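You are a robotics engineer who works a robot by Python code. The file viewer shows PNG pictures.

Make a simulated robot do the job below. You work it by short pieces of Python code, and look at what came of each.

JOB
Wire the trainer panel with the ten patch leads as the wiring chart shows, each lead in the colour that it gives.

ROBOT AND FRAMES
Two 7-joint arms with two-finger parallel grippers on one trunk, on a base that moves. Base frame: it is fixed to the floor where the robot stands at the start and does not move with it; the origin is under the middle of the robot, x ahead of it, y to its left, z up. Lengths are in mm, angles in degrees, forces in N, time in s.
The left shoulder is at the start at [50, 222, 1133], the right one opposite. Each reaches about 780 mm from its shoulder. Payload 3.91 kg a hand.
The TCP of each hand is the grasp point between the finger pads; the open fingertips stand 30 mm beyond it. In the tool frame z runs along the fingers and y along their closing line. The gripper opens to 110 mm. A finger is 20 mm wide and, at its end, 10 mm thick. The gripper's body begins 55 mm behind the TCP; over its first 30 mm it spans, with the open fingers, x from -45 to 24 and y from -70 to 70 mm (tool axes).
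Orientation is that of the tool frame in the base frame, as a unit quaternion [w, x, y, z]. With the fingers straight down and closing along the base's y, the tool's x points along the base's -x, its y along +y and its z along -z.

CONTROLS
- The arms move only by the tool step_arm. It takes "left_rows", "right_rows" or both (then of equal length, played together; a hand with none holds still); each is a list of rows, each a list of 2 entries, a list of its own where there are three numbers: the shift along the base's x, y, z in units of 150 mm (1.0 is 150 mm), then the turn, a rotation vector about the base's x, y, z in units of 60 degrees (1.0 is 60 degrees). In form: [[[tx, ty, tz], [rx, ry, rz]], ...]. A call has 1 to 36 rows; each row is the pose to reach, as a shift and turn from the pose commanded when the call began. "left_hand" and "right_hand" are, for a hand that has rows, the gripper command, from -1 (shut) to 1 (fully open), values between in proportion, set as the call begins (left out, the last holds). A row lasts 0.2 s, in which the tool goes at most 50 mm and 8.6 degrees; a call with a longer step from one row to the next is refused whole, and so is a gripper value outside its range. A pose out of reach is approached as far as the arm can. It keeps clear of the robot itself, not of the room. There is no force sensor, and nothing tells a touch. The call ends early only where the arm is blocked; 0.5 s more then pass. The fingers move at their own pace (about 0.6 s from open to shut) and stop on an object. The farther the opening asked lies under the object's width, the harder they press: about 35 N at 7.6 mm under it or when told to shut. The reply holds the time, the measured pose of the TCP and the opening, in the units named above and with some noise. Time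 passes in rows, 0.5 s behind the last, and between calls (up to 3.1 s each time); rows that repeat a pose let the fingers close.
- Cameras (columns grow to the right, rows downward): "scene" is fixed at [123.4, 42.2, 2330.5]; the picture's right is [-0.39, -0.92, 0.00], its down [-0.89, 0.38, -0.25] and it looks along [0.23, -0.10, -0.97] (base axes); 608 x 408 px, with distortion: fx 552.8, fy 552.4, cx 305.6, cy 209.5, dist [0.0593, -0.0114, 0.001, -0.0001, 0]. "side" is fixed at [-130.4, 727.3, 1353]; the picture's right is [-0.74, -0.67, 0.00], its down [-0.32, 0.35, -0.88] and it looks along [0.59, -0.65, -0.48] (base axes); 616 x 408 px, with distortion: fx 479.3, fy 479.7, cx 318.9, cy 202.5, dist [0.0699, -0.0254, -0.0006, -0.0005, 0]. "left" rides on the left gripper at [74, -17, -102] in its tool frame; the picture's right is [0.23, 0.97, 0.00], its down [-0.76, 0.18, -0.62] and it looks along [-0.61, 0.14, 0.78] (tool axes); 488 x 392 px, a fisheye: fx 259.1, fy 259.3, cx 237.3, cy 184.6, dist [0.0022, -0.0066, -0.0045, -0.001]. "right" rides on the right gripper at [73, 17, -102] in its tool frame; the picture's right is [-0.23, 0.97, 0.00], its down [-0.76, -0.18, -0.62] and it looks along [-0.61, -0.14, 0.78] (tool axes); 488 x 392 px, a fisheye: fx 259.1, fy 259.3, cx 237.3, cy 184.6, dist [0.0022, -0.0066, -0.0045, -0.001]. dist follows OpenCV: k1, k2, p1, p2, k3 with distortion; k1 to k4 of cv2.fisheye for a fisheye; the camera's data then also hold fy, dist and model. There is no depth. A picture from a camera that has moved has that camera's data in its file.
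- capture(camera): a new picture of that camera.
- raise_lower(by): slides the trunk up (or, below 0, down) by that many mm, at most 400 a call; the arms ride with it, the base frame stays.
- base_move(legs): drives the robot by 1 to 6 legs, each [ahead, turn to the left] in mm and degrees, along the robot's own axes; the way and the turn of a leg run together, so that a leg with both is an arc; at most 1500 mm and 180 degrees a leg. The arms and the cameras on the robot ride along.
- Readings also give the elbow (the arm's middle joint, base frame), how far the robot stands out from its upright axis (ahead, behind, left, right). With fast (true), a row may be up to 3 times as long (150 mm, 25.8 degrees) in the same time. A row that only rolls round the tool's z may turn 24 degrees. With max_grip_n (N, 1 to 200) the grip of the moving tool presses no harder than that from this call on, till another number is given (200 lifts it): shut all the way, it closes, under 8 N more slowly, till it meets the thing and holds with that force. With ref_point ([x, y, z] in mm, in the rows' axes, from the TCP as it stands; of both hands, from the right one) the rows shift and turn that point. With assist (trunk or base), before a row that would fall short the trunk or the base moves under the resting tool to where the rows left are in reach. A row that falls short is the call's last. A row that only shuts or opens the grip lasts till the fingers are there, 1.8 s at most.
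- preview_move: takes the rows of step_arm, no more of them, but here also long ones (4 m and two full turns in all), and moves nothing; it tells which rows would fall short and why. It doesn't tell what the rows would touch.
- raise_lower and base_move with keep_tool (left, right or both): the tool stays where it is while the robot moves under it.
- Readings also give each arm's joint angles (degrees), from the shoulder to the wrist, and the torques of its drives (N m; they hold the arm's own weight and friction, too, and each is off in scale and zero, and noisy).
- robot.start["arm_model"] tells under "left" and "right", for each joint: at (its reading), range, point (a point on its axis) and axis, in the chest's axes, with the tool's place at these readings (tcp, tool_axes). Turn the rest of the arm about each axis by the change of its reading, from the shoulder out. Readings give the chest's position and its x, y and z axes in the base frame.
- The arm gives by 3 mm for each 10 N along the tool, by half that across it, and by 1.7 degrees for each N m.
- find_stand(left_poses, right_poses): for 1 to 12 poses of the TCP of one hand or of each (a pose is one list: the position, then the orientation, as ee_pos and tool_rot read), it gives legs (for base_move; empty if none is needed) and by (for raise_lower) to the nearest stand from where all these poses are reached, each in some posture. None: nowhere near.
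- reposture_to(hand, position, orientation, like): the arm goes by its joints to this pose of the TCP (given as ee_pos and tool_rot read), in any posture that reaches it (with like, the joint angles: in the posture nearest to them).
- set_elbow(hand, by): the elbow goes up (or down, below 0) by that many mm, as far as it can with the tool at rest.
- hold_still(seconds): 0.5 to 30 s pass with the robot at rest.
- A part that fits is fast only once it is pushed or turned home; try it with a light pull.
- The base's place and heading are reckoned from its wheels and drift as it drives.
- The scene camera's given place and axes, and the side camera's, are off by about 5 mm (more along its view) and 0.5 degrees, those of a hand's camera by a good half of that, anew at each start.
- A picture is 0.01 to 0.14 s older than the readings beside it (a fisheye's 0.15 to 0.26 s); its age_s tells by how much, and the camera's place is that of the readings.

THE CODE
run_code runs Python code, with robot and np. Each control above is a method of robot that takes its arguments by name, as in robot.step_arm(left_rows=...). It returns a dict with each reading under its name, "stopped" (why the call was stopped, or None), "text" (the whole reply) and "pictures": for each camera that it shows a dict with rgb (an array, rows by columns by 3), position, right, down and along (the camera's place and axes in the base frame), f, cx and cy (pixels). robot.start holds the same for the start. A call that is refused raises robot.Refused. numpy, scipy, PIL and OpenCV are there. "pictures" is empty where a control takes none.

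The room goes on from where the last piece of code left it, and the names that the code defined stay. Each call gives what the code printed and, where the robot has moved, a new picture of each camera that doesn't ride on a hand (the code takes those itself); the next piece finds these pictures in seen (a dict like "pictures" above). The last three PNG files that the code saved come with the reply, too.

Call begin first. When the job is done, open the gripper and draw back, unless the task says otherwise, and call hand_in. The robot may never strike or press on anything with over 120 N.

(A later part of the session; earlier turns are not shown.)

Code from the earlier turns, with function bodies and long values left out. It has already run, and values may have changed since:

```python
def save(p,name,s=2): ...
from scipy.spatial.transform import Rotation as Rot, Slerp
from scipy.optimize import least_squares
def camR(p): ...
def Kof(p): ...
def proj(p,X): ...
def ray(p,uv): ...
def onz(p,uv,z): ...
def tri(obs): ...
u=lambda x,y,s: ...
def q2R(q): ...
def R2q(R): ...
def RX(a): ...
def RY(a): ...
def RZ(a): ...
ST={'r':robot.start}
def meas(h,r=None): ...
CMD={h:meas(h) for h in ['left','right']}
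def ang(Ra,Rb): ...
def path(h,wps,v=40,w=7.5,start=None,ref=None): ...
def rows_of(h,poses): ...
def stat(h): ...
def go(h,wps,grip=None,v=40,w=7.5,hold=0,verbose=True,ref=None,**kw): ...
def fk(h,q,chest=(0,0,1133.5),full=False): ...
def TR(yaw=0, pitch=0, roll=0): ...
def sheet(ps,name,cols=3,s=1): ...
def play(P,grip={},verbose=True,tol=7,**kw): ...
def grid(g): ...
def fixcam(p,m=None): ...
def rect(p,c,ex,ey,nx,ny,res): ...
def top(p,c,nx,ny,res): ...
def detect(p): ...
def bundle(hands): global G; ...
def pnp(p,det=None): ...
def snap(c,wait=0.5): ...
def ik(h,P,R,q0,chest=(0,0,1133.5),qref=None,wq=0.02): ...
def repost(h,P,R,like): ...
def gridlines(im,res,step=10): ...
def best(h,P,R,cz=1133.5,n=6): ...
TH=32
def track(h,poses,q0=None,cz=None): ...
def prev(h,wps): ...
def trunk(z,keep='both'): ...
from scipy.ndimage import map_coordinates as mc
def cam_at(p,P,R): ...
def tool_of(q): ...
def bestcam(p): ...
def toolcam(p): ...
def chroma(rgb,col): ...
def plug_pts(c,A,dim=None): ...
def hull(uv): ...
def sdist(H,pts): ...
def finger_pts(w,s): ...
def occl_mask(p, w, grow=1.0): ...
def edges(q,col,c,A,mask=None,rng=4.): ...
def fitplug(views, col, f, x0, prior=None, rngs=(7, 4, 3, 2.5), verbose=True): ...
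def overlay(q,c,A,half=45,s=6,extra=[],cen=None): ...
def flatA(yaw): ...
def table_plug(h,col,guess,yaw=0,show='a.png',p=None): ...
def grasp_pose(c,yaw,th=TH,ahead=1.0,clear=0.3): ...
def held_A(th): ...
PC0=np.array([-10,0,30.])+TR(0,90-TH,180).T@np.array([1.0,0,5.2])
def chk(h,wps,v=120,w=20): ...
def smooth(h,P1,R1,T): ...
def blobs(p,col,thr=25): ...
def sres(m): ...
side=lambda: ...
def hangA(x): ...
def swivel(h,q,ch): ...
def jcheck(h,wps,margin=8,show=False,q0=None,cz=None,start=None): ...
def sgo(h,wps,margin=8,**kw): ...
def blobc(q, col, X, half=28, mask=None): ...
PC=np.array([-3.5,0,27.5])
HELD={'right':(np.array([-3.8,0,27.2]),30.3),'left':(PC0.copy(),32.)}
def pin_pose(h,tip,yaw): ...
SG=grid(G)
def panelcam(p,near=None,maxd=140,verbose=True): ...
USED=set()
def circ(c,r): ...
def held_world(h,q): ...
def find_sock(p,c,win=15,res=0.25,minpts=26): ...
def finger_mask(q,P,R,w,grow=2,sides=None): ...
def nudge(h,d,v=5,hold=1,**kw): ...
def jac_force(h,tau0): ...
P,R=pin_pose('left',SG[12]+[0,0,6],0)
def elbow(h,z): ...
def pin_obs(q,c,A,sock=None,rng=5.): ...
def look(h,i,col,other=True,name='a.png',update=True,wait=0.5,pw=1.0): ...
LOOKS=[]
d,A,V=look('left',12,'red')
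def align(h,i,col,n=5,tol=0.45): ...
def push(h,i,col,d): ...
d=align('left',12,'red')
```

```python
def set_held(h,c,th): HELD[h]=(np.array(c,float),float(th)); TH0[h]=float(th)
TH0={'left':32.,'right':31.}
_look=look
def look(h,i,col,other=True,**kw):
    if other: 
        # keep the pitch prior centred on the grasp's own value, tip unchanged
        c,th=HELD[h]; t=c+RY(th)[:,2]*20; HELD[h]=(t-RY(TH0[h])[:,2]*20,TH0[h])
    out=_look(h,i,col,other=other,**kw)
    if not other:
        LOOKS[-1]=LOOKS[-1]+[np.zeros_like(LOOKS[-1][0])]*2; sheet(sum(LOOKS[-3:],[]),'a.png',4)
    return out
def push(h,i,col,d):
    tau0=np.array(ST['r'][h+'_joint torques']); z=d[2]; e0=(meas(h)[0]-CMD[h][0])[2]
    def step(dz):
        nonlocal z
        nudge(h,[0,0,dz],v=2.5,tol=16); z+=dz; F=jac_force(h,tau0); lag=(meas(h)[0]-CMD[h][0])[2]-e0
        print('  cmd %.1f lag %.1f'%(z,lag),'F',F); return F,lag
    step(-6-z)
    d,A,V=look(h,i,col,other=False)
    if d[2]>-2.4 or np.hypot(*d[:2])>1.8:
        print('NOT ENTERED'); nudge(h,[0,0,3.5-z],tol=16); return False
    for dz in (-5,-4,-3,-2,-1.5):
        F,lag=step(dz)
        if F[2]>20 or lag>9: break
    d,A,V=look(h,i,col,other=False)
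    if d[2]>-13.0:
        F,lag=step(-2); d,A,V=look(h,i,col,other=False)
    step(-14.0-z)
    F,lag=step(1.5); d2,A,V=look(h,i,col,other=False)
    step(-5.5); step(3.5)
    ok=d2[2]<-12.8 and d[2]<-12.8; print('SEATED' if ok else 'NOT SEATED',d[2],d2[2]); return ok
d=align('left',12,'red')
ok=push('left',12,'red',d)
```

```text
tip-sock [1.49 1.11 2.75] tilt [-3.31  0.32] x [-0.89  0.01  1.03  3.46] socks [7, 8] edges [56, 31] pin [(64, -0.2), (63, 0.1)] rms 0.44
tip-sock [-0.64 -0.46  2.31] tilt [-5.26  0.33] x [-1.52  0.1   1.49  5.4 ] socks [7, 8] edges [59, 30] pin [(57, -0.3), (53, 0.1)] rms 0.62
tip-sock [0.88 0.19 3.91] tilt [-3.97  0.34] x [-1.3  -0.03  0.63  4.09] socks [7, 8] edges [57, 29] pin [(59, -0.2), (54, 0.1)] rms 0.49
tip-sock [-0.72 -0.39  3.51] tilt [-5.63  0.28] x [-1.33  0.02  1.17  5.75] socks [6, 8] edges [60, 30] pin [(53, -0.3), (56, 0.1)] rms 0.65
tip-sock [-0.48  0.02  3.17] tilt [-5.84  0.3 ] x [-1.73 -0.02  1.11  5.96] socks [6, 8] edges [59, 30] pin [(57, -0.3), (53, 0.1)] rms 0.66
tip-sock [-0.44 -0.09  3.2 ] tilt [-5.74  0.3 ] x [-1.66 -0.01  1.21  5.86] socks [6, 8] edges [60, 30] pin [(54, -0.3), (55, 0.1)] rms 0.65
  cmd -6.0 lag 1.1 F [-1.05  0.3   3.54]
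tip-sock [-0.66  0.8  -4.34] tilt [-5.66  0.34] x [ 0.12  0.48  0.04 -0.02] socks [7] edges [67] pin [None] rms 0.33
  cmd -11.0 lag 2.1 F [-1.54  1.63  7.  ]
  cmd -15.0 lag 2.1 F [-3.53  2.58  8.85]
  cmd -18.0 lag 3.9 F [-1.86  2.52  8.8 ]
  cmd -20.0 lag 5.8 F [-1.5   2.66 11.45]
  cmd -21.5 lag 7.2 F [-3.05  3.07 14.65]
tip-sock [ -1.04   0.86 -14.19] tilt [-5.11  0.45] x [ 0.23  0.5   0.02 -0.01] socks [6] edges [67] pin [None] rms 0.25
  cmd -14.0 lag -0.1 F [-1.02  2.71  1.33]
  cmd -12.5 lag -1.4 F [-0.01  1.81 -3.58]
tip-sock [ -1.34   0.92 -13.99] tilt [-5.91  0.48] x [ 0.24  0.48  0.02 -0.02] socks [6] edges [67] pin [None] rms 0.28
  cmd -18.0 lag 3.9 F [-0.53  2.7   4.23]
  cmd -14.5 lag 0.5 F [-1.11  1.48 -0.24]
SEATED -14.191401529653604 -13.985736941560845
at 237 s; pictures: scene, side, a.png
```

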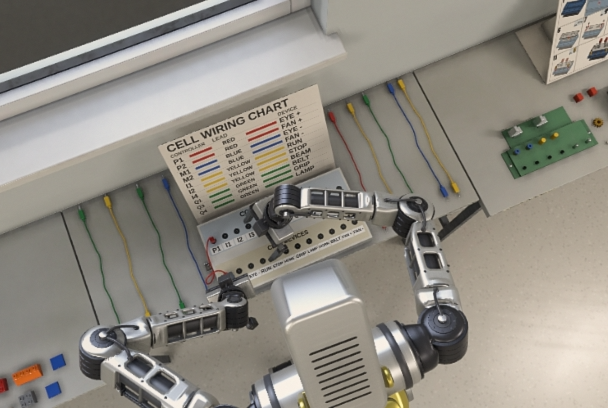

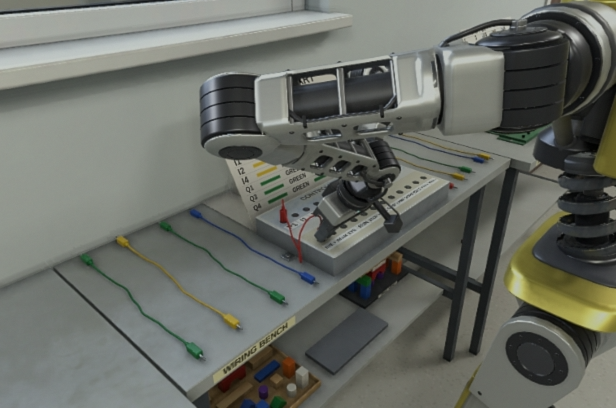

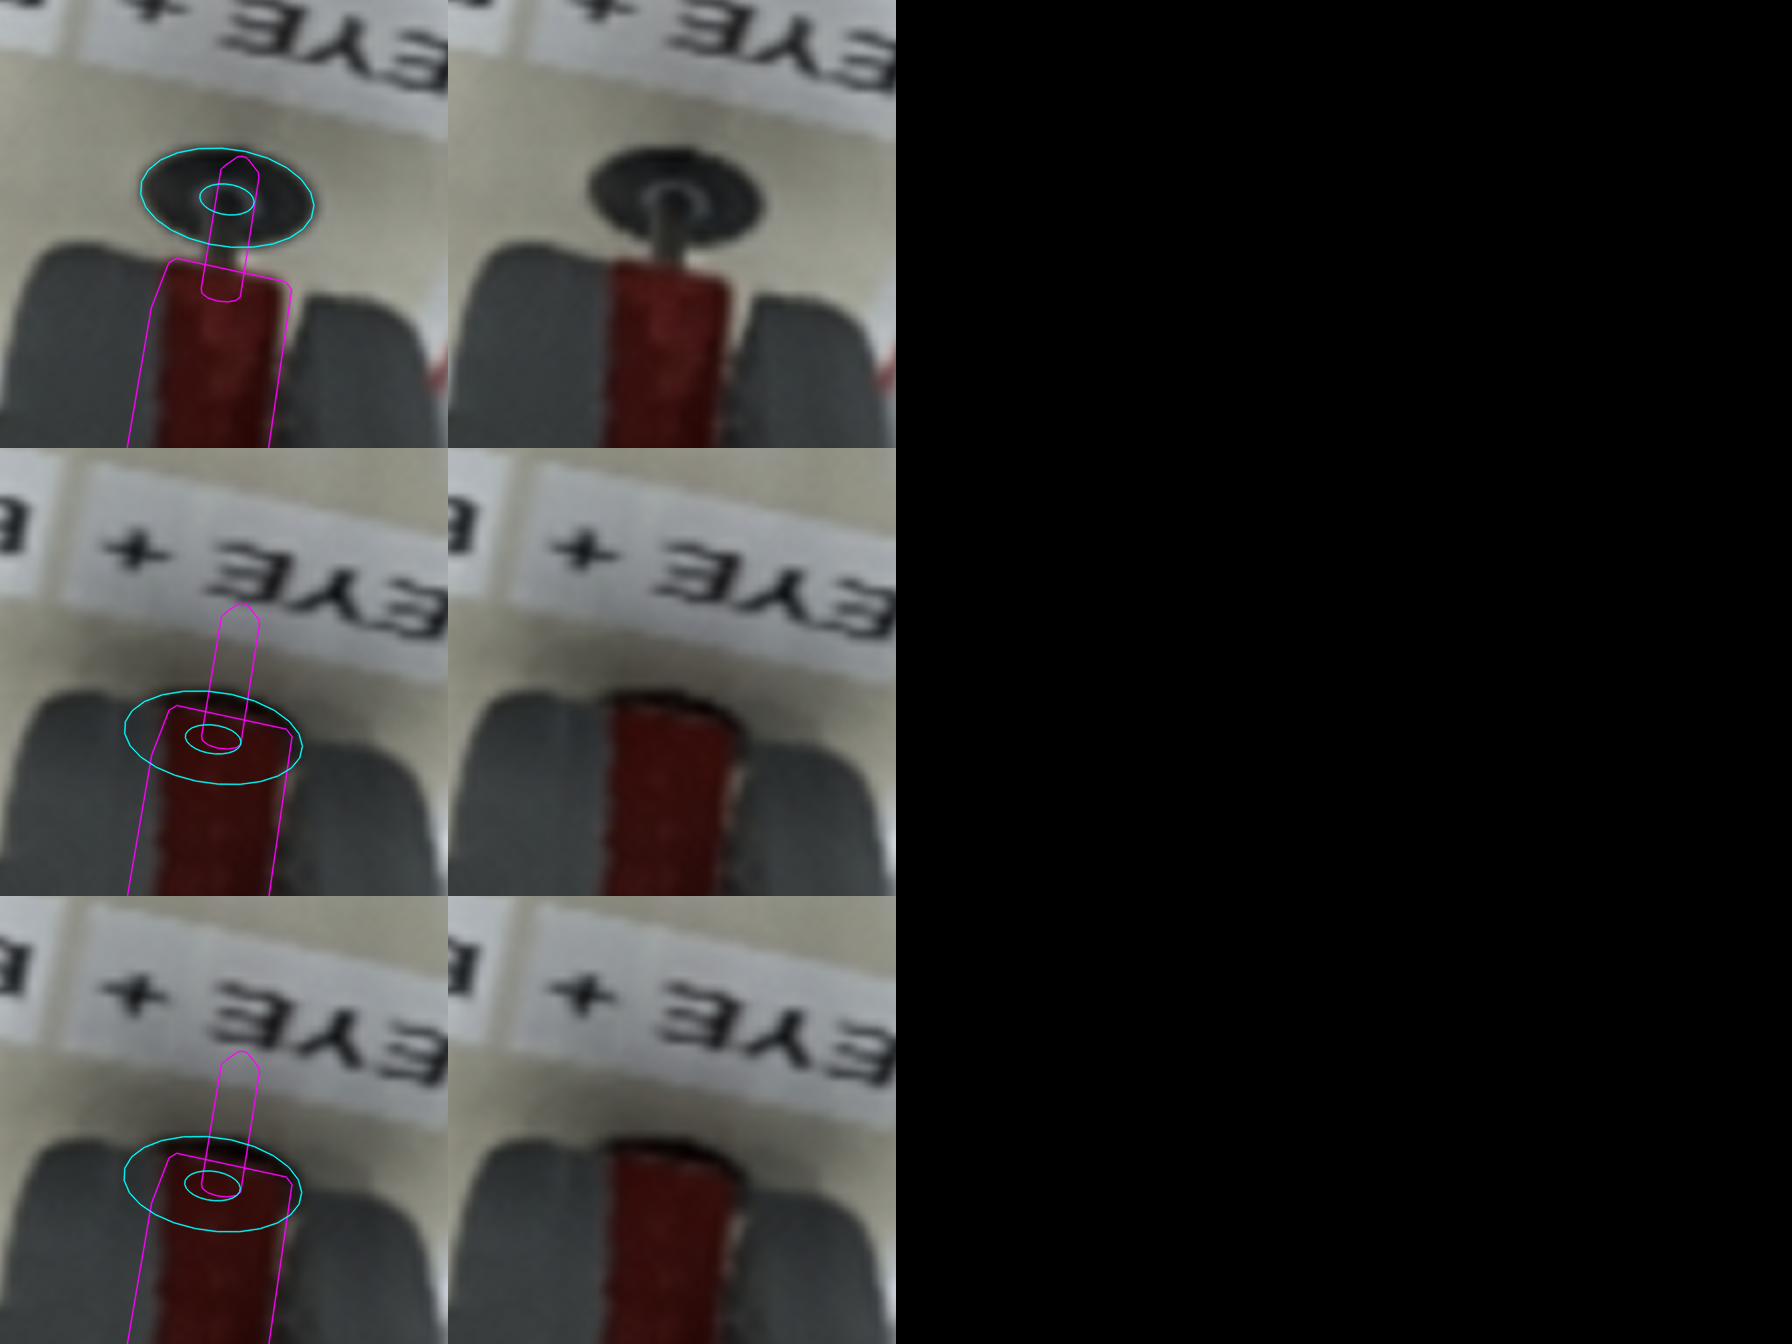

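```python
def release(h,i,w=19):
    go(h,[(CMD[h][0],None)],grip=w,hold=2,verbose=False); USED.add(i)
    P,R=CMD[h]; b=-R[:,2].copy(); b[2]=0; b/=np.linalg.norm(b)
    go(h,[(P+b*22+[0,0,18],R,8),(P+b*30+[0,0,45],R,15)])
release('left',12)
sgo('left',[([350,230,1020],TR(0,10,0)),([400,300,1080],TR(0,0,0))],margin=3)
a=snap('left'); b=snap('right'); sheet([a,b],'a.png',2,2); save(snap('side',0),'b.png',2)
```

```text
left p [336.6 146.4 924.5] err [-1.05 -2.33 -0.22] aerr 0.26 w 18.8 q [  86   42 -124  139 -152   79  -68] elb [ 280  412 1200]
left p [ 398.2  300.5 1083.1] err [-1.8  0.5  3.1] aerr 0.47 w 18.8 q [ 116   66 -113  112  -80   87 -136] elb [ 178  485 1285]
at 243 s; pictures: scene, side, a.png, b.png
```

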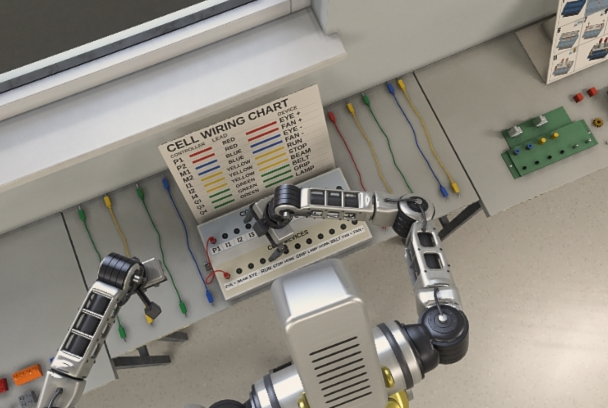

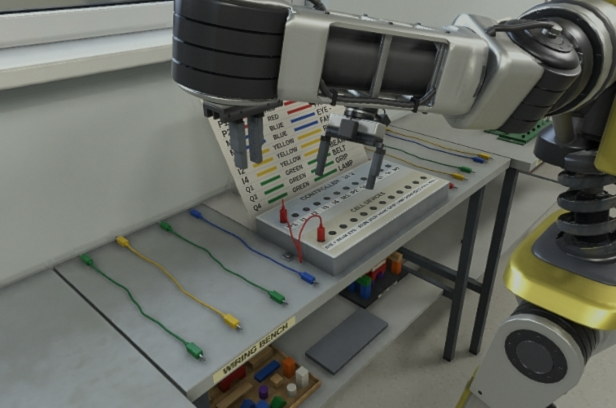

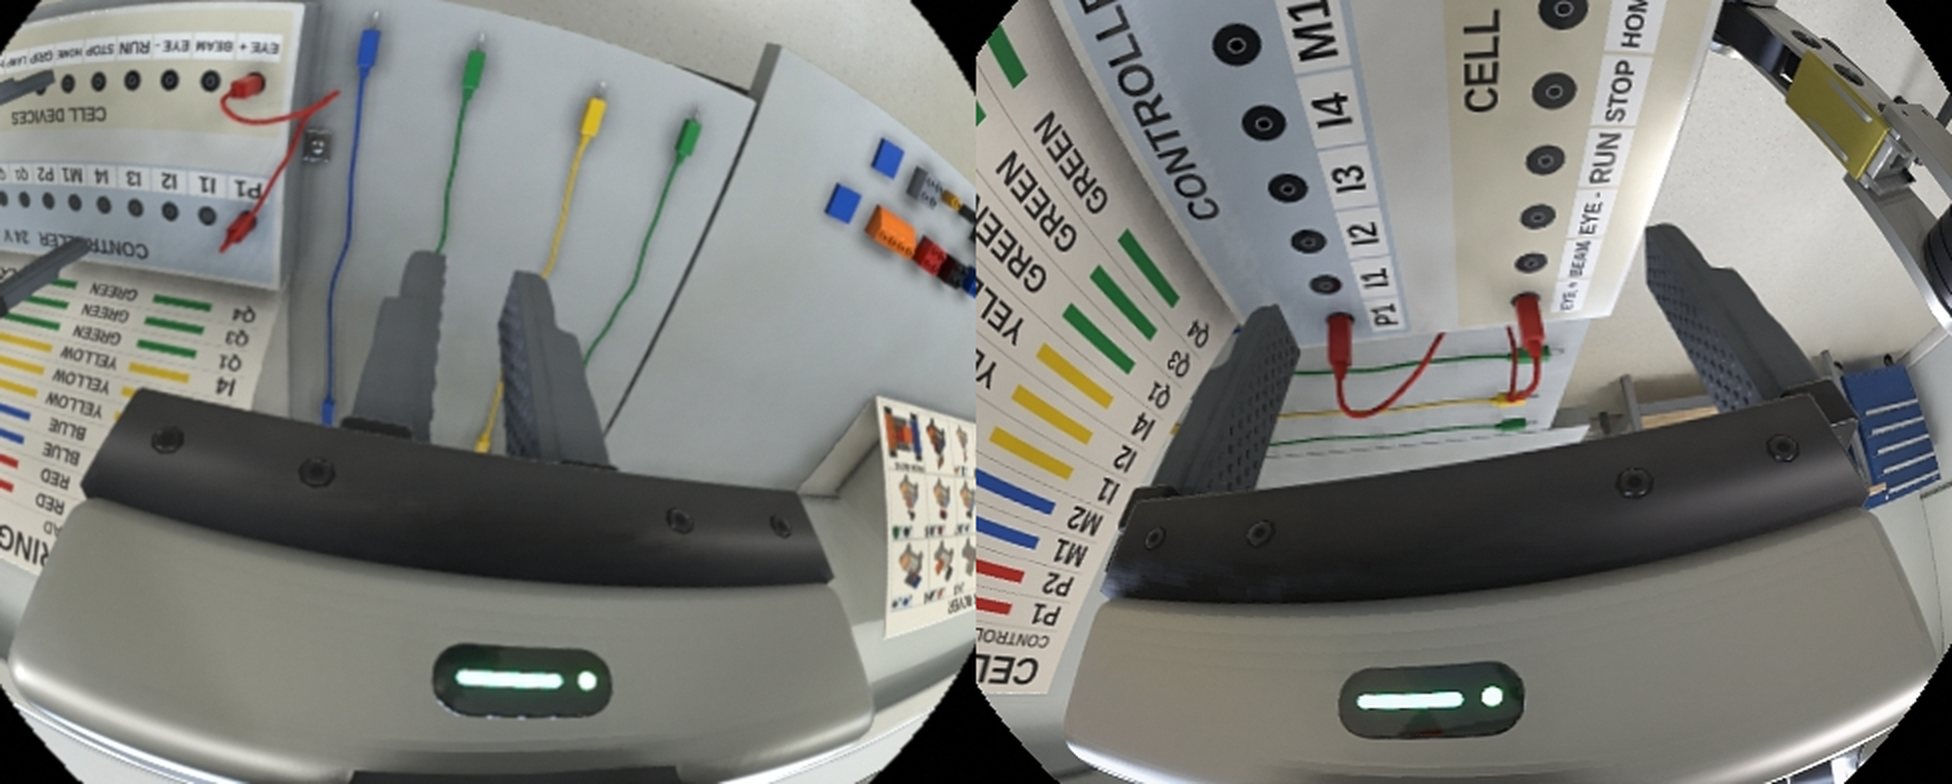

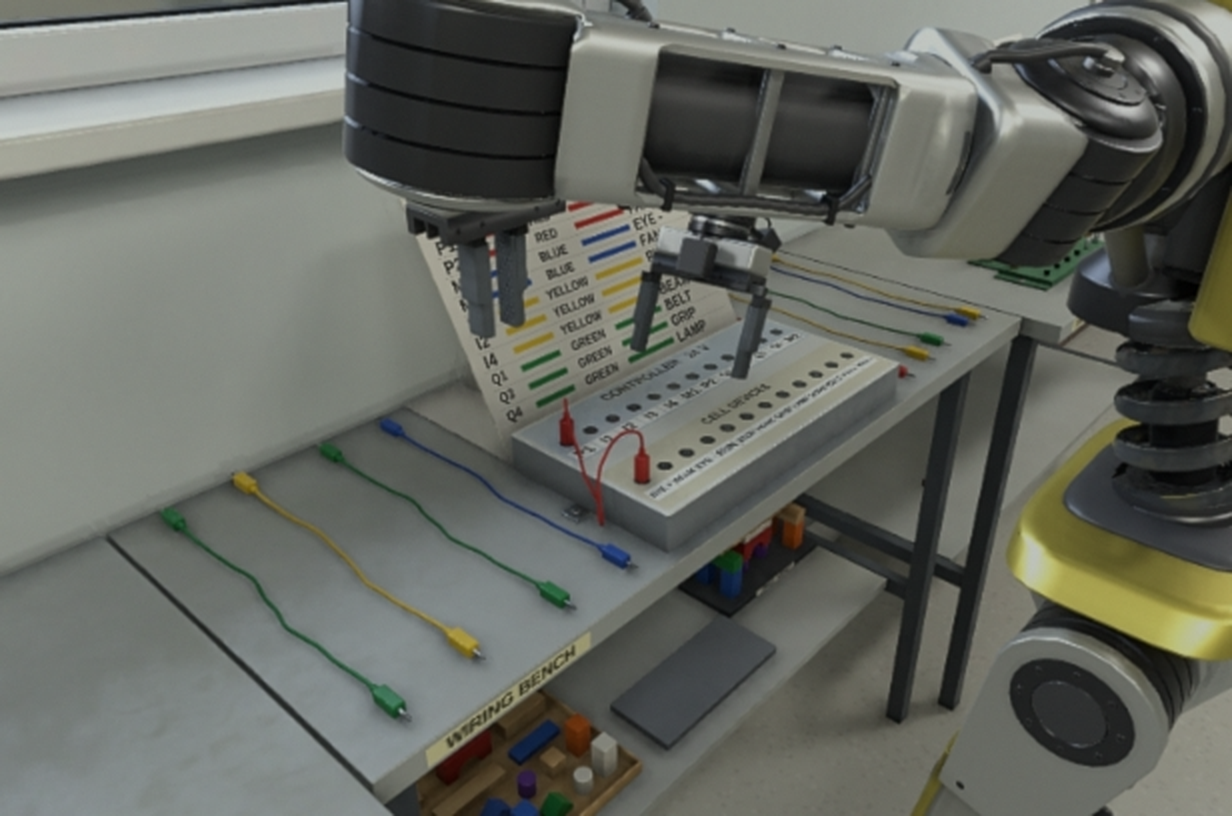

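```python
def pick_far(h,col,guess,yaw=0,w=22):
    g=np.array([guess[0],guess[1],805.5]); P,R=grasp_pose(g,yaw)
    sgo(h,[(P+[-30,0,45],R)],grip=26,v=35)
    c,yw,im1,q,n,rms=table_plug(h,col,g,yaw)
    assert n>35 and rms<0.8 and np.linalg.norm(c-g)<15,(n,rms,c)
    P,R=grasp_pose(c,yw); off=tool_of(q)[0]-CMD[h][0]
    sgo(h,[(P-off+[0,0,28],R),(P-off+[0,0,10],R,10)],grip=w,verbose=False)
    c2,yw2,im2,q,n,rms=table_plug(h,col,c,yw)
    sheet([im1,im2],'a.png',2)
    assert n>35 and rms<0.9 and np.linalg.norm(c-c2)<4,(n,rms,c2)
    yw2=(yw+yw2)/2
    P,R=grasp_pose(c2,yw2); off2=tool_of(q)[0]-CMD[h][0]; off2[2]=(off[2]+off2[2])/2
    tau0=np.array(ST['r'][h+'_joint torques'])
    go(h,[(P-off2,R,4)],hold=1); print('F',jac_force(h,tau0))
    go(h,[(P-off2,R)],grip=0,hold=4)
    go(h,[(P-off2+RZ(yw2)@[-8,0,30],R,10)],verbose=False)
    assert 9<ST['r'][h+'_gripper_width']<12
    set_held(h,PC0+[0,0.5 if h=='left' else -0.2,0.3],32)
    a=snap(h); sheet([im1,im2,overlay(toolcam(a),HELD[h][0],RY(32),60,5)],'a.png',3)
sgo('right',[([430,-120,1040],TR(95,32,0))],grip=70)
elbow('left',1200)
sgo('left',[([430,350,1020],TR(90,0,0)),([480,370,980],TR(0,15,180))],grip=26)
trunk(1060)
pick_far('left','yellow',[723,381])
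```

```text
right p [ 428.8 -122.2 1041.5] err [-1.2 -2.2  1.5] aerr 0.35 w 69.9 q [ 61  46 -58 105 -85  82 137] elb [ 248 -426 1133]
left p [ 398.2  300.6 1082.6] err [-1.8  0.6  2.6] aerr 0.34 w 18.8 q [  78   66  -66  112  -90  103 -135] elb [ 188  483 1204]
PREVIEW left hand would fall short: row 10 (row 10: joint 7 at its end (1 is at the shoulder); short by 6.0 mm and 159.0 degrees; another posture of the arm reaches the last pose; with assist the robot looks for a place from which the rows are in reach)
Traceback (most recent call last):
  File "code43", line 23, in <module>
    sgo('left',[([430,350,1020],TR(90,0,0)),([480,370,980],TR(0,15,180))],grip=26)
    ~~~^^^^^^^^^^^^^^^^^^^^^^^^^^^^^^^^^^^^^^^^^^^^^^^^^^^^^^^^^^^^^^^^^^^^^^^^^^^
  File "code26", line 19, in sgo
    if not jcheck(h,wps,margin)[0] or not chk(h,wps): raise RuntimeError('preview')
                                                      ^^^^^^^^^^^^^^^^^^^^^^^^^^^^^
RuntimeError: preview
at 246 s; pictures: scene, side
```

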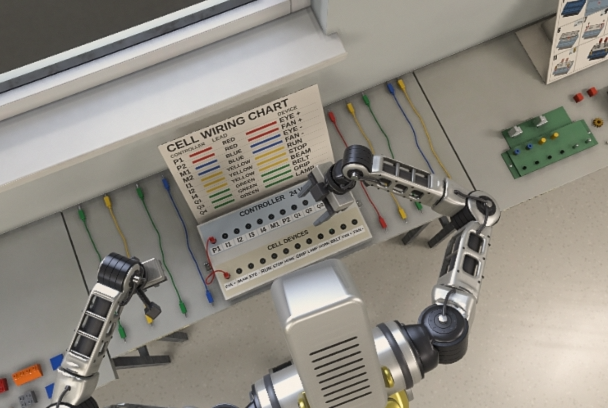

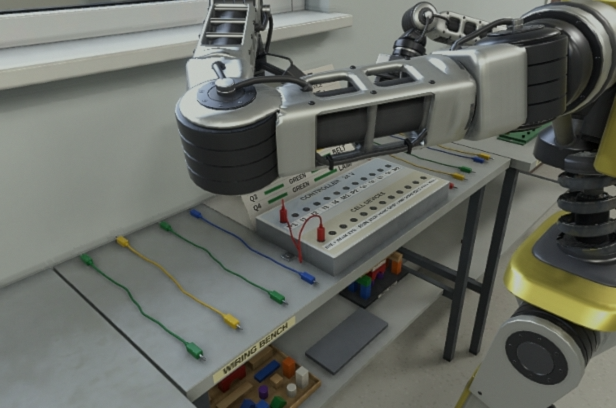

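```python
def chk(h,wps,v=120,w=20):
    P=path(h,wps,v=v,w=w); Q=[]
    for p in P:
        if ang(p[1],CMD[h][1])>150: break
        Q.append(p)
    r=robot.preview_move(**{h+'_rows':rows_of(h,Q[:36])})
    ok='every row is in reach' in r['text']
    if not ok: print('PREVIEW',r['text'])
    return ok
sgo('left',[([430,350,1020],TR(90,0,0))],grip=26)
sgo('left',[([480,370,980],TR(0,15,180))])
trunk(1060)
pick_far('left','yellow',[723,381])
```

```text
left p [ 430.1  348.5 1020.2] err [ 0.1 -1.5  0.2] aerr 0.49 w 25.7 q [ 69  66 -67 102 -98  96 -57] elb [ 179  490 1185]
left p [479.2 368.1 980.6] err [-0.8 -1.9  0.6] aerr 0.26 w 25.7 q [  60   67  -64   98 -109   76   29] elb [ 166  491 1170]
trunk [0.4, 0.9, 1059.8] None
left p [478.8 368.3 980.9] err [-1.2 -1.7  0.9] aerr 0.46 w 25.7 q [ 80  64 -57  96 -99 102  27] elb [ 195  481 1044]
right p [ 427.7 -120.9 1040. ] err [-2.3 -0.9  0. ] aerr 0.17 w 69.9 q [ 82  41 -50  98 -72  99 148] elb [ 287 -405 1040]
left p [672.5 380.9 870.7] err [ 0.64 -0.1   1.02] aerr 0.44 w 25.7 q [  62   51  -60   73 -133   37   29] elb [228 442 974]
fit [723.61 382.01   1.  ] n [82] rms 0.44
fit [722.97 381.     0.77] n [111] rms 0.61
left p [701.9 380.6 823.5] err [ 0.37 -0.81 -0.79] aerr 0.38 w 21.9 q [  61   43  -61   58 -132   30   24] elb [256 412 953]
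F [ 1.44  0.58 -0.41]
left p [702.2 381.2 824.2] err [ 0.67 -0.21 -0.09] aerr 0.41 w 11.0 q [  61   43  -61   58 -132   30   24] elb [258 412 954]
at 263 s; pictures: scene, side, a.png
```

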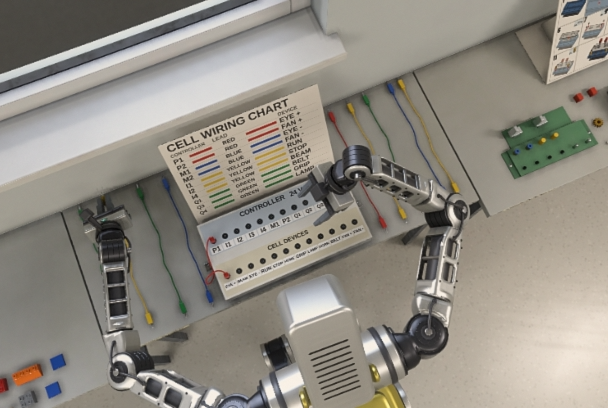

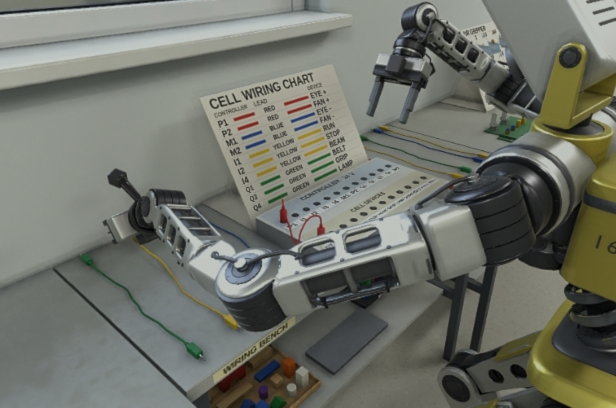

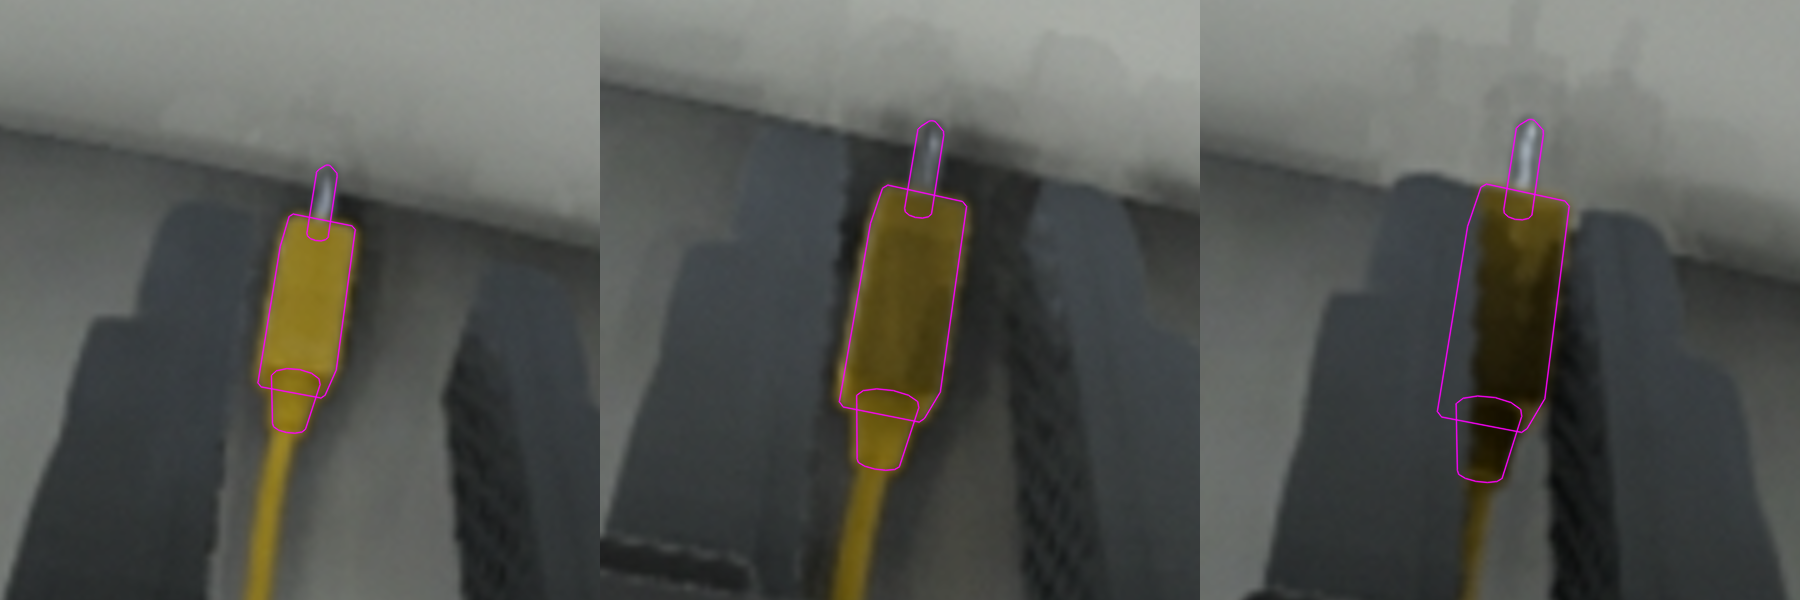

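```python
sgo('left',[([600,380,960],TR(0,58,180))],v=30)
trunk(1226)
sgo('left',[([500,380,1100],TR(0,40,180)),([430,370,1175],TR(0,10,180))],v=25)
elbow('left',1320)
w1=[([430,350,1175],TR(90,0,0))]; w2=[([420,330,1185],TR(0,0,0)),([430,300,1240],TR(0,20,0))]; w3=[([420,40,1240],TR(0,25,0))]
jcheck('left',w1+w2+w3,show=True)
```

```text
left p [601.  380.1 960.3] err [1.  0.1 0.3] aerr 0.41 w 10.9 q [  64   66  -56   96 -129   50   35] elb [ 178  487 1010]
trunk [0.3, -0.1, 1222.3] None
left p [601.4 380.2 959.9] err [ 1.4  0.2 -0.1] aerr 0.41 w 10.9 q [  46   61  -60   88 -151   31   50] elb [ 172  476 1119]
right p [ 428.5 -120.3 1038.4] err [ 0.8  0.6 -1.6] aerr 0.20 w 69.9 q [ 62  46 -57 105 -84  82 137] elb [ 249 -425 1129]
   left [ 430.  370. 1175.] [ 81.  67. -51. 101. -93. 112.  31.] e 0.0 BAD
Traceback (most recent call last):
  File "code45", line 4, in <module>
    sgo('left',[([500,380,1100],TR(0,40,180)),([430,370,1175],TR(0,10,180))],v=25)
    ~~~^^^^^^^^^^^^^^^^^^^^^^^^^^^^^^^^^^^^^^^^^^^^^^^^^^^^^^^^^^^^^^^^^^^^^^^^^^^
  File "code26", line 19, in sgo
    if not jcheck(h,wps,margin)[0] or not chk(h,wps): raise RuntimeError('preview')
                                                      ^^^^^^^^^^^^^^^^^^^^^^^^^^^^^
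RuntimeError: preview
at 267 s; pictures: scene, side
```

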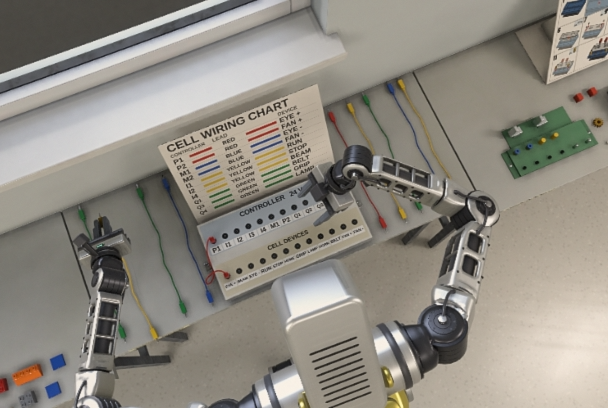

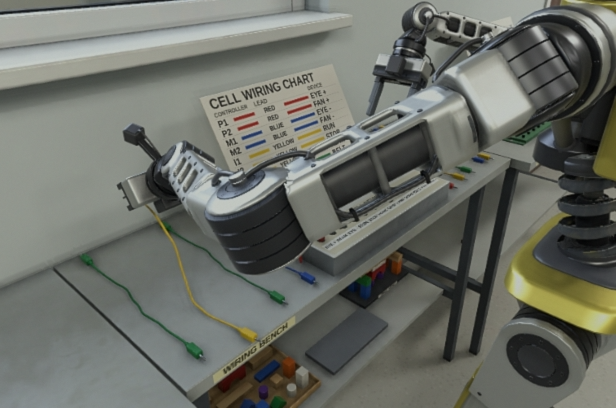

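```python
sgo('left',[([520,380,1090],TR(0,40,180))],v=25)
elbow('left',1300)
sgo('left',[([440,370,1180],TR(0,15,180))],v=25)
w1=[([430,350,1180],TR(90,0,0))]; w2=[([420,330,1185],TR(0,0,0)),([430,300,1240],TR(0,20,0))]; w3=[([420,40,1240],TR(0,25,0))]
ok,_=jcheck('left',w1+w2+w3); print(ok,_)
if ok:
    sgo('left',w1,w=5); sgo('left',w2,w=5,v=20)
    play({'left':smooth('left',*w3[0],4.0)})
    robot.hold_still(seconds=1.5)
    a=snap('left'); b=snap('right'); sheet([a,b],'a.png',2,2)
```

```text
left p [ 519.   380.1 1090.7] err [-1.   0.1  0.7] aerr 0.53 w 10.9 q [  63   75  -56  107 -115   65   33] elb [ 142  506 1187]
left p [ 519.3  379.9 1090.9] err [-0.7 -0.1  0.9] aerr 0.26 w 10.9 q [ 134   71 -141  107 -105   45   41] elb [ 141  498 1289]
left p [ 439.   371.  1182.7] err [-1.   1.   2.7] aerr 0.56 w 10.9 q [ 137   70 -120  102  -79   88   29] elb [ 137  496 1301]
True [ 131.05   22.86  -99.14  104.74  -76.36   83.69 -100.06]
left p [ 429.9  351.1 1179.9] err [-0.1  1.1 -0.1] aerr 0.49 w 10.9 q [ 129   62 -115   94  -71  100  -60] elb [ 175  475 1319]
left p [ 429.7  299.3 1242.1] err [-0.3 -0.7  2.1] aerr 0.27 w 10.9 q [ 133   64 -104  108  -78   94 -137] elb [ 162  483 1323]
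left p [ 419.6   40.5 1241.6] err [-0.4  0.5  1.6] aerr 0.21 w 10.9 q [ 131   23  -99  105  -76   84 -100] elb [ 266  320 1408]
at 291 s; pictures: scene, side, a.png
```

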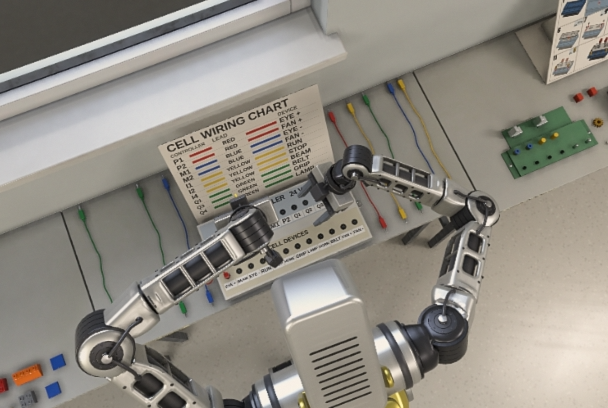

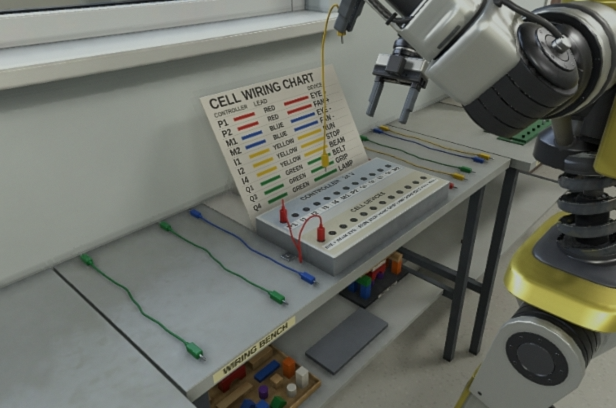

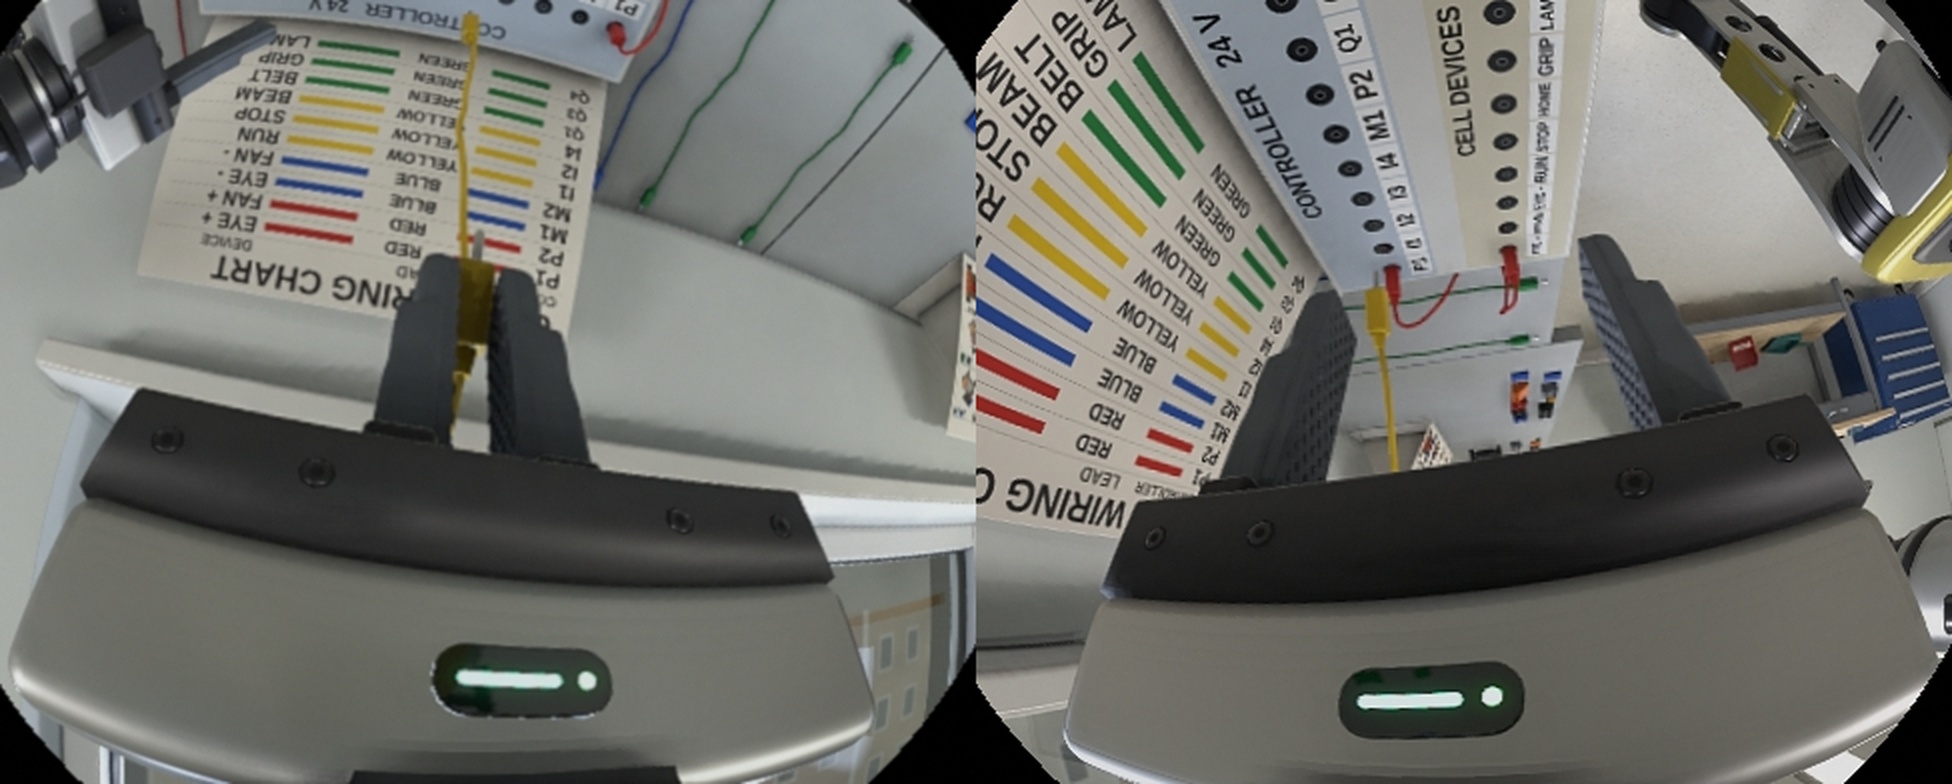

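```python
def see_hanging(h,col,X,yaws,use_side=True,use_other=True):
    o='left' if h=='right' else 'right'; V=[]
    for yw in yaws:
        R=TR(yw,TH,0); P=X-R@PC+RZ(yw)@[-32,0,8]
        sgo(h,[(P,R)],grip=70,verbose=False); p=snap(h,1.0); V.append((panelcam(p,verbose=False)[0],occl_mask(p,70)))
    X,e=tri([(q,blobc(q,col,X,30)) for q,m in V]); print('tri',X,e)
    if use_side: V.append((side(),None))
    if use_other:
        p=snap(o,0); uv=proj(bestcam(p),X)[0]; m=occl_mask(p,11)
        if 12<uv[0]<476 and 12<uv[1]<380 and not m[int(uv[1]),int(uv[0])]: V.append((panelcam(p,verbose=False)[0],m))
    res=[fitplug(V,col,lambda x:(x[:3],hangA(x[3:])),[*X,0,0,y0],verbose=False) for y0 in (0,30,60)]
    x,n,rms=min(res,key=lambda t:t[2]); x[5]=(x[5]+45)%90-45; print('hang',x,n,rms)
    sheet([overlay(q,x[:3],hangA(x[3:]),35,6) for q,_ in V],'a.png',4)
    return x,V
def round_hanging(h,col,x,V,yaw0,use_side=True):
    yw=yaw0+((x[5]-yaw0+45)%90-45); Rg=TR(yw,TH,0); Pg=x[:3]-Rg@PC; off=tool_of(V[1][0])[0]-CMD[h][0]
    sgo(h,[(Pg-off+RZ(yw)@[-25,0,0],Rg),(Pg-off,Rg,10)],grip=40,verbose=False)
    p=snap(h,1.0); q=panelcam(p,verbose=False)[0]; W=[(q,occl_mask(p,40))]
    x2,n,rms=fitplug(W,col,lambda x:(x[:3],hangA(x[3:])),x,prior=[.6,.6,.6,.4,.4,.1])
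    Pt,Rt=tool_of(q); c=Rt.T@(x2[:3]-Pt); ax=Rt.T@hangA(x2[3:])[:,2]; th=np.degrees(np.arctan2(ax[0],ax[2]))
    print('yaw',yw,'plug in tool',c,'th',th)
    sheet([overlay(q,x2[:3],hangA(x2[3:]),60,4),overlay(side(),x2[:3],hangA(x2[3:]),40,6)],'b.png',2)
    return c,th,Rg
def close_hanging(h,c,th,Rg):
    dlt=c-PC; 
    if np.linalg.norm(dlt)>0.8: go(h,[(CMD[h][0]+Rg@dlt,None)],hold=1,verbose=False)
    go(h,[(CMD[h][0],None)],grip=0,hold=4); assert 9<ST['r'][h+'_gripper_width']<12
    set_held(h,PC+[0,0.5 if h=='left' else -0.2,0],th)
X,e=tri([(bestcam(b),u(1379-976,311,2)),(bestcam(a),u(470,28,2)),(side(),(325,160))]); print(X,e)
x,V=see_hanging('right','yellow',X,(130,92))
c,th,Rg=round_hanging('right','yellow',x,V,100)
```

```text
[480.44  25.01 946.69] [1.9, 2.1, 1.3]
tri [479.93  37.16 948.15] [0.1, 0.1]
hang [479.84  37.5  946.89  -3.63   1.85   9.32] 20 0.335444817741812
fit [479.97  35.67 947.86  -4.23   1.71  11.38] n [124] rms 0.25
yaw 99.31681855717306 plug in tool [-2.05 -0.53 25.95] th 36.18472330010562
at 299 s; pictures: scene, side, a.png, b.png
```

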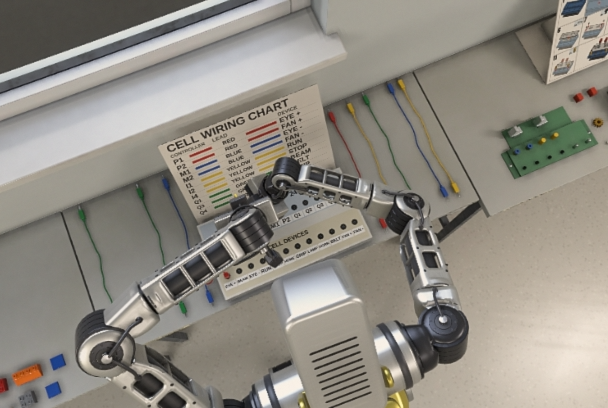

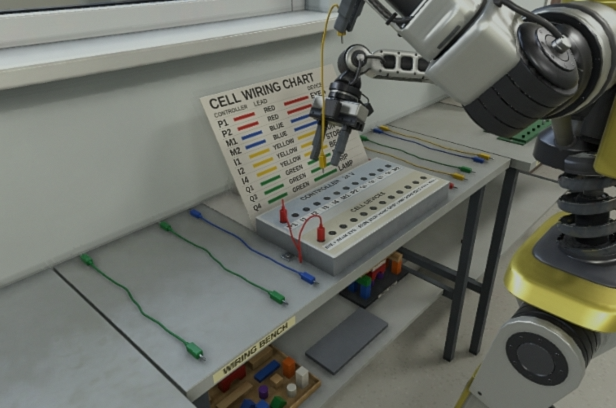

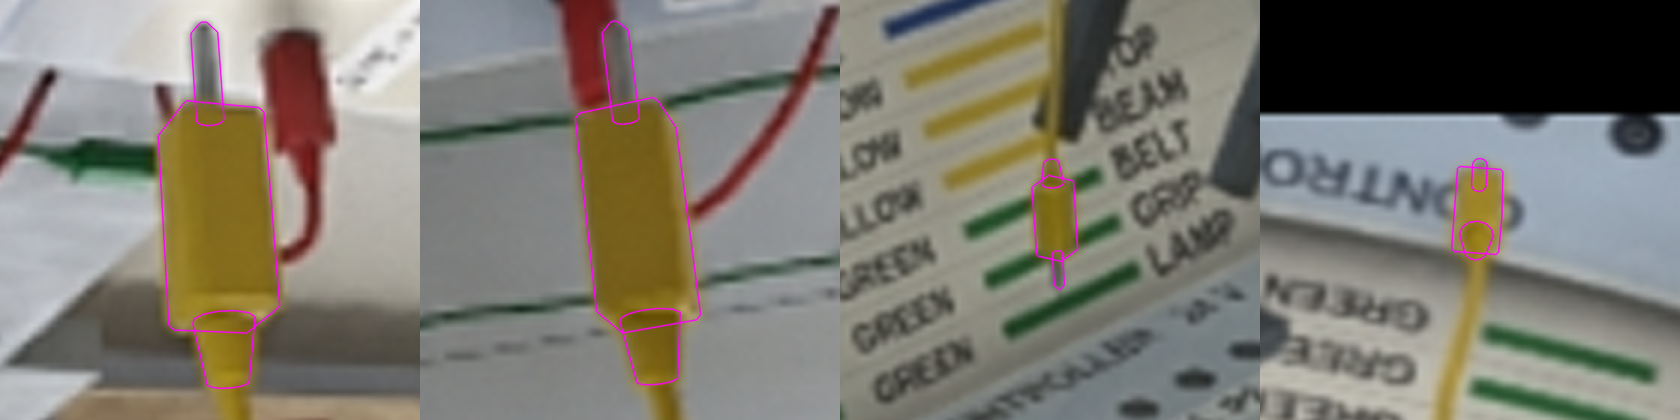

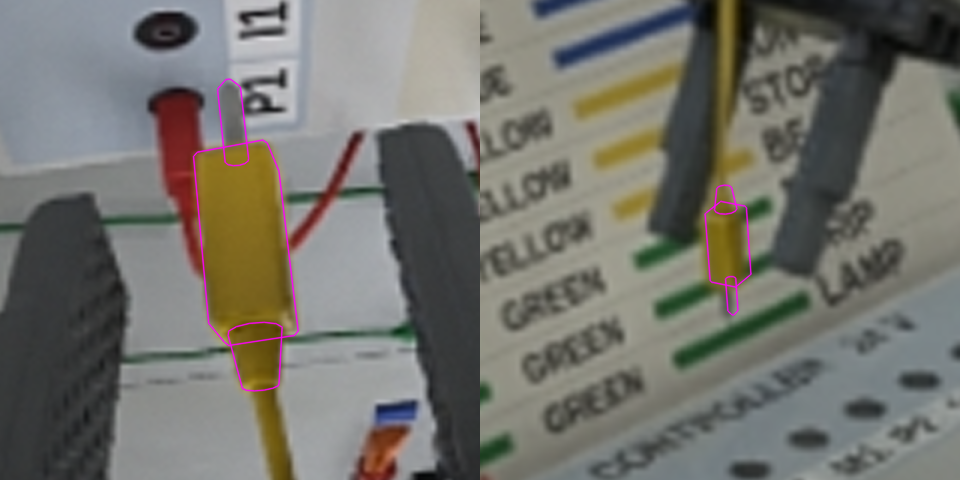

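```python
close_hanging('right',np.array([-3.1,-0.6,27.7]),35.7,Rg)
def both(wl,wr,vl=25,vr=25,margin=8):
    assert jcheck('left',wl,margin)[0] and jcheck('right',wr,margin)[0] and chk('left',wl) and chk('right',wr)
    A=path('left',wl,vl,6); B=path('right',wr,vr,6); n=max(len(A),len(B))
    def res(h,Pp,n):
        Pp=[CMD[h]]+Pp; t=np.linspace(0,len(Pp)-1,n+1)[1:]; S=Slerp(np.arange(len(Pp)),Rot.from_matrix(np.array([p[1] for p in Pp]))); X=np.array([p[0] for p in Pp])
        return [(np.array([np.interp(tt,np.arange(len(Pp)),X[:,k]) for k in range(3)]),S(tt).as_matrix()) for tt in t]
    return play({'left':res('left',A,n),'right':res('right',B,n)})
sgo('left',[([400,110,1200],TR(0,28,0)),([385,180,1080],TR(-5,32,0))],v=25)
P,R=pin_pose('right',SG[1]+[0,0,45],90)
both([([385,200,1020],TR(-10,32,0))],[(P,R)])
a=snap('left'); b=snap('right'); sheet([a,b],'a.png',2,2)
```

```text
right p [483.2  20.6 968.5] err [ 0.31 -1.15  1.43] aerr 0.30 w 10.9 q [ 63  18 -67  78 -94  75 132] elb [ 309 -298 1106]
   left [ 385.  180. 1080.] [ 120.   56. -117.  140. -114.   70.  -96.] e 0.0 BAD
Traceback (most recent call last):
  File "code48", line 10, in <module>
    sgo('left',[([400,110,1200],TR(0,28,0)),([385,180,1080],TR(-5,32,0))],v=25)
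    ~~~^^^^^^^^^^^^^^^^^^^^^^^^^^^^^^^^^^^^^^^^^^^^^^^^^^^^^^^^^^^^^^^^^^^^^^^^
  File "code26", line 19, in sgo
    if not jcheck(h,wps,margin)[0] or not chk(h,wps): raise RuntimeError('preview')
                                                      ^^^^^^^^^^^^^^^^^^^^^^^^^^^^^
RuntimeError: preview
at 301 s; pictures: scene, side
```

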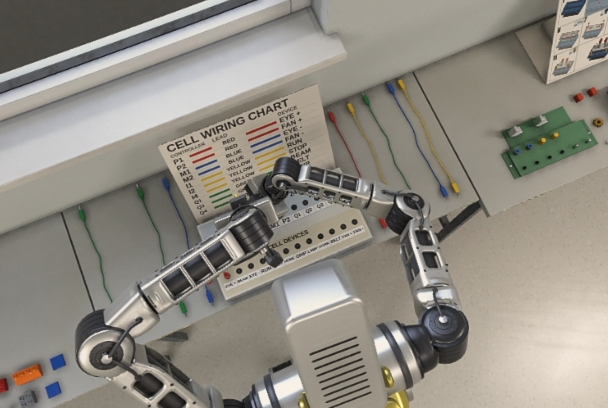

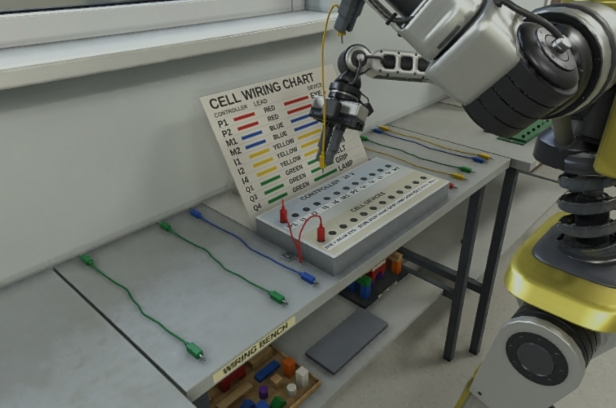

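```python
sgo('left',[([410,110,1200],TR(0,22,0)),([405,190,1080],TR(-5,20,0))],v=25)
P,R=pin_pose('right',SG[1]+[0,0,45],90)
both([([400,205,1010],TR(-10,25,0))],[(P,R)])
a=snap('left'); b=snap('right'); sheet([a,b],'a.png',2,2)
```

```text
left p [ 405.4  190.  1080.4] err [0.4 0.  0.4] aerr 0.52 w 10.9 q [ 118   54 -114  128  -97   72 -111] elb [ 221  456 1305]
left p [ 398.   205.5 1011.1] err [-2.   0.5  1.1] aerr 0.53 w 10.9 q [ 109   60 -121  133 -118   63 -109] elb [ 210  471 1269]
right p [486.9  95.  940.9] err [-1.41 -0.07  3.05] aerr 0.33 w 10.9 q [  61    8  -70   71 -102   64  142] elb [ 314 -245 1085]
at 306 s; pictures: scene, side, a.png
```

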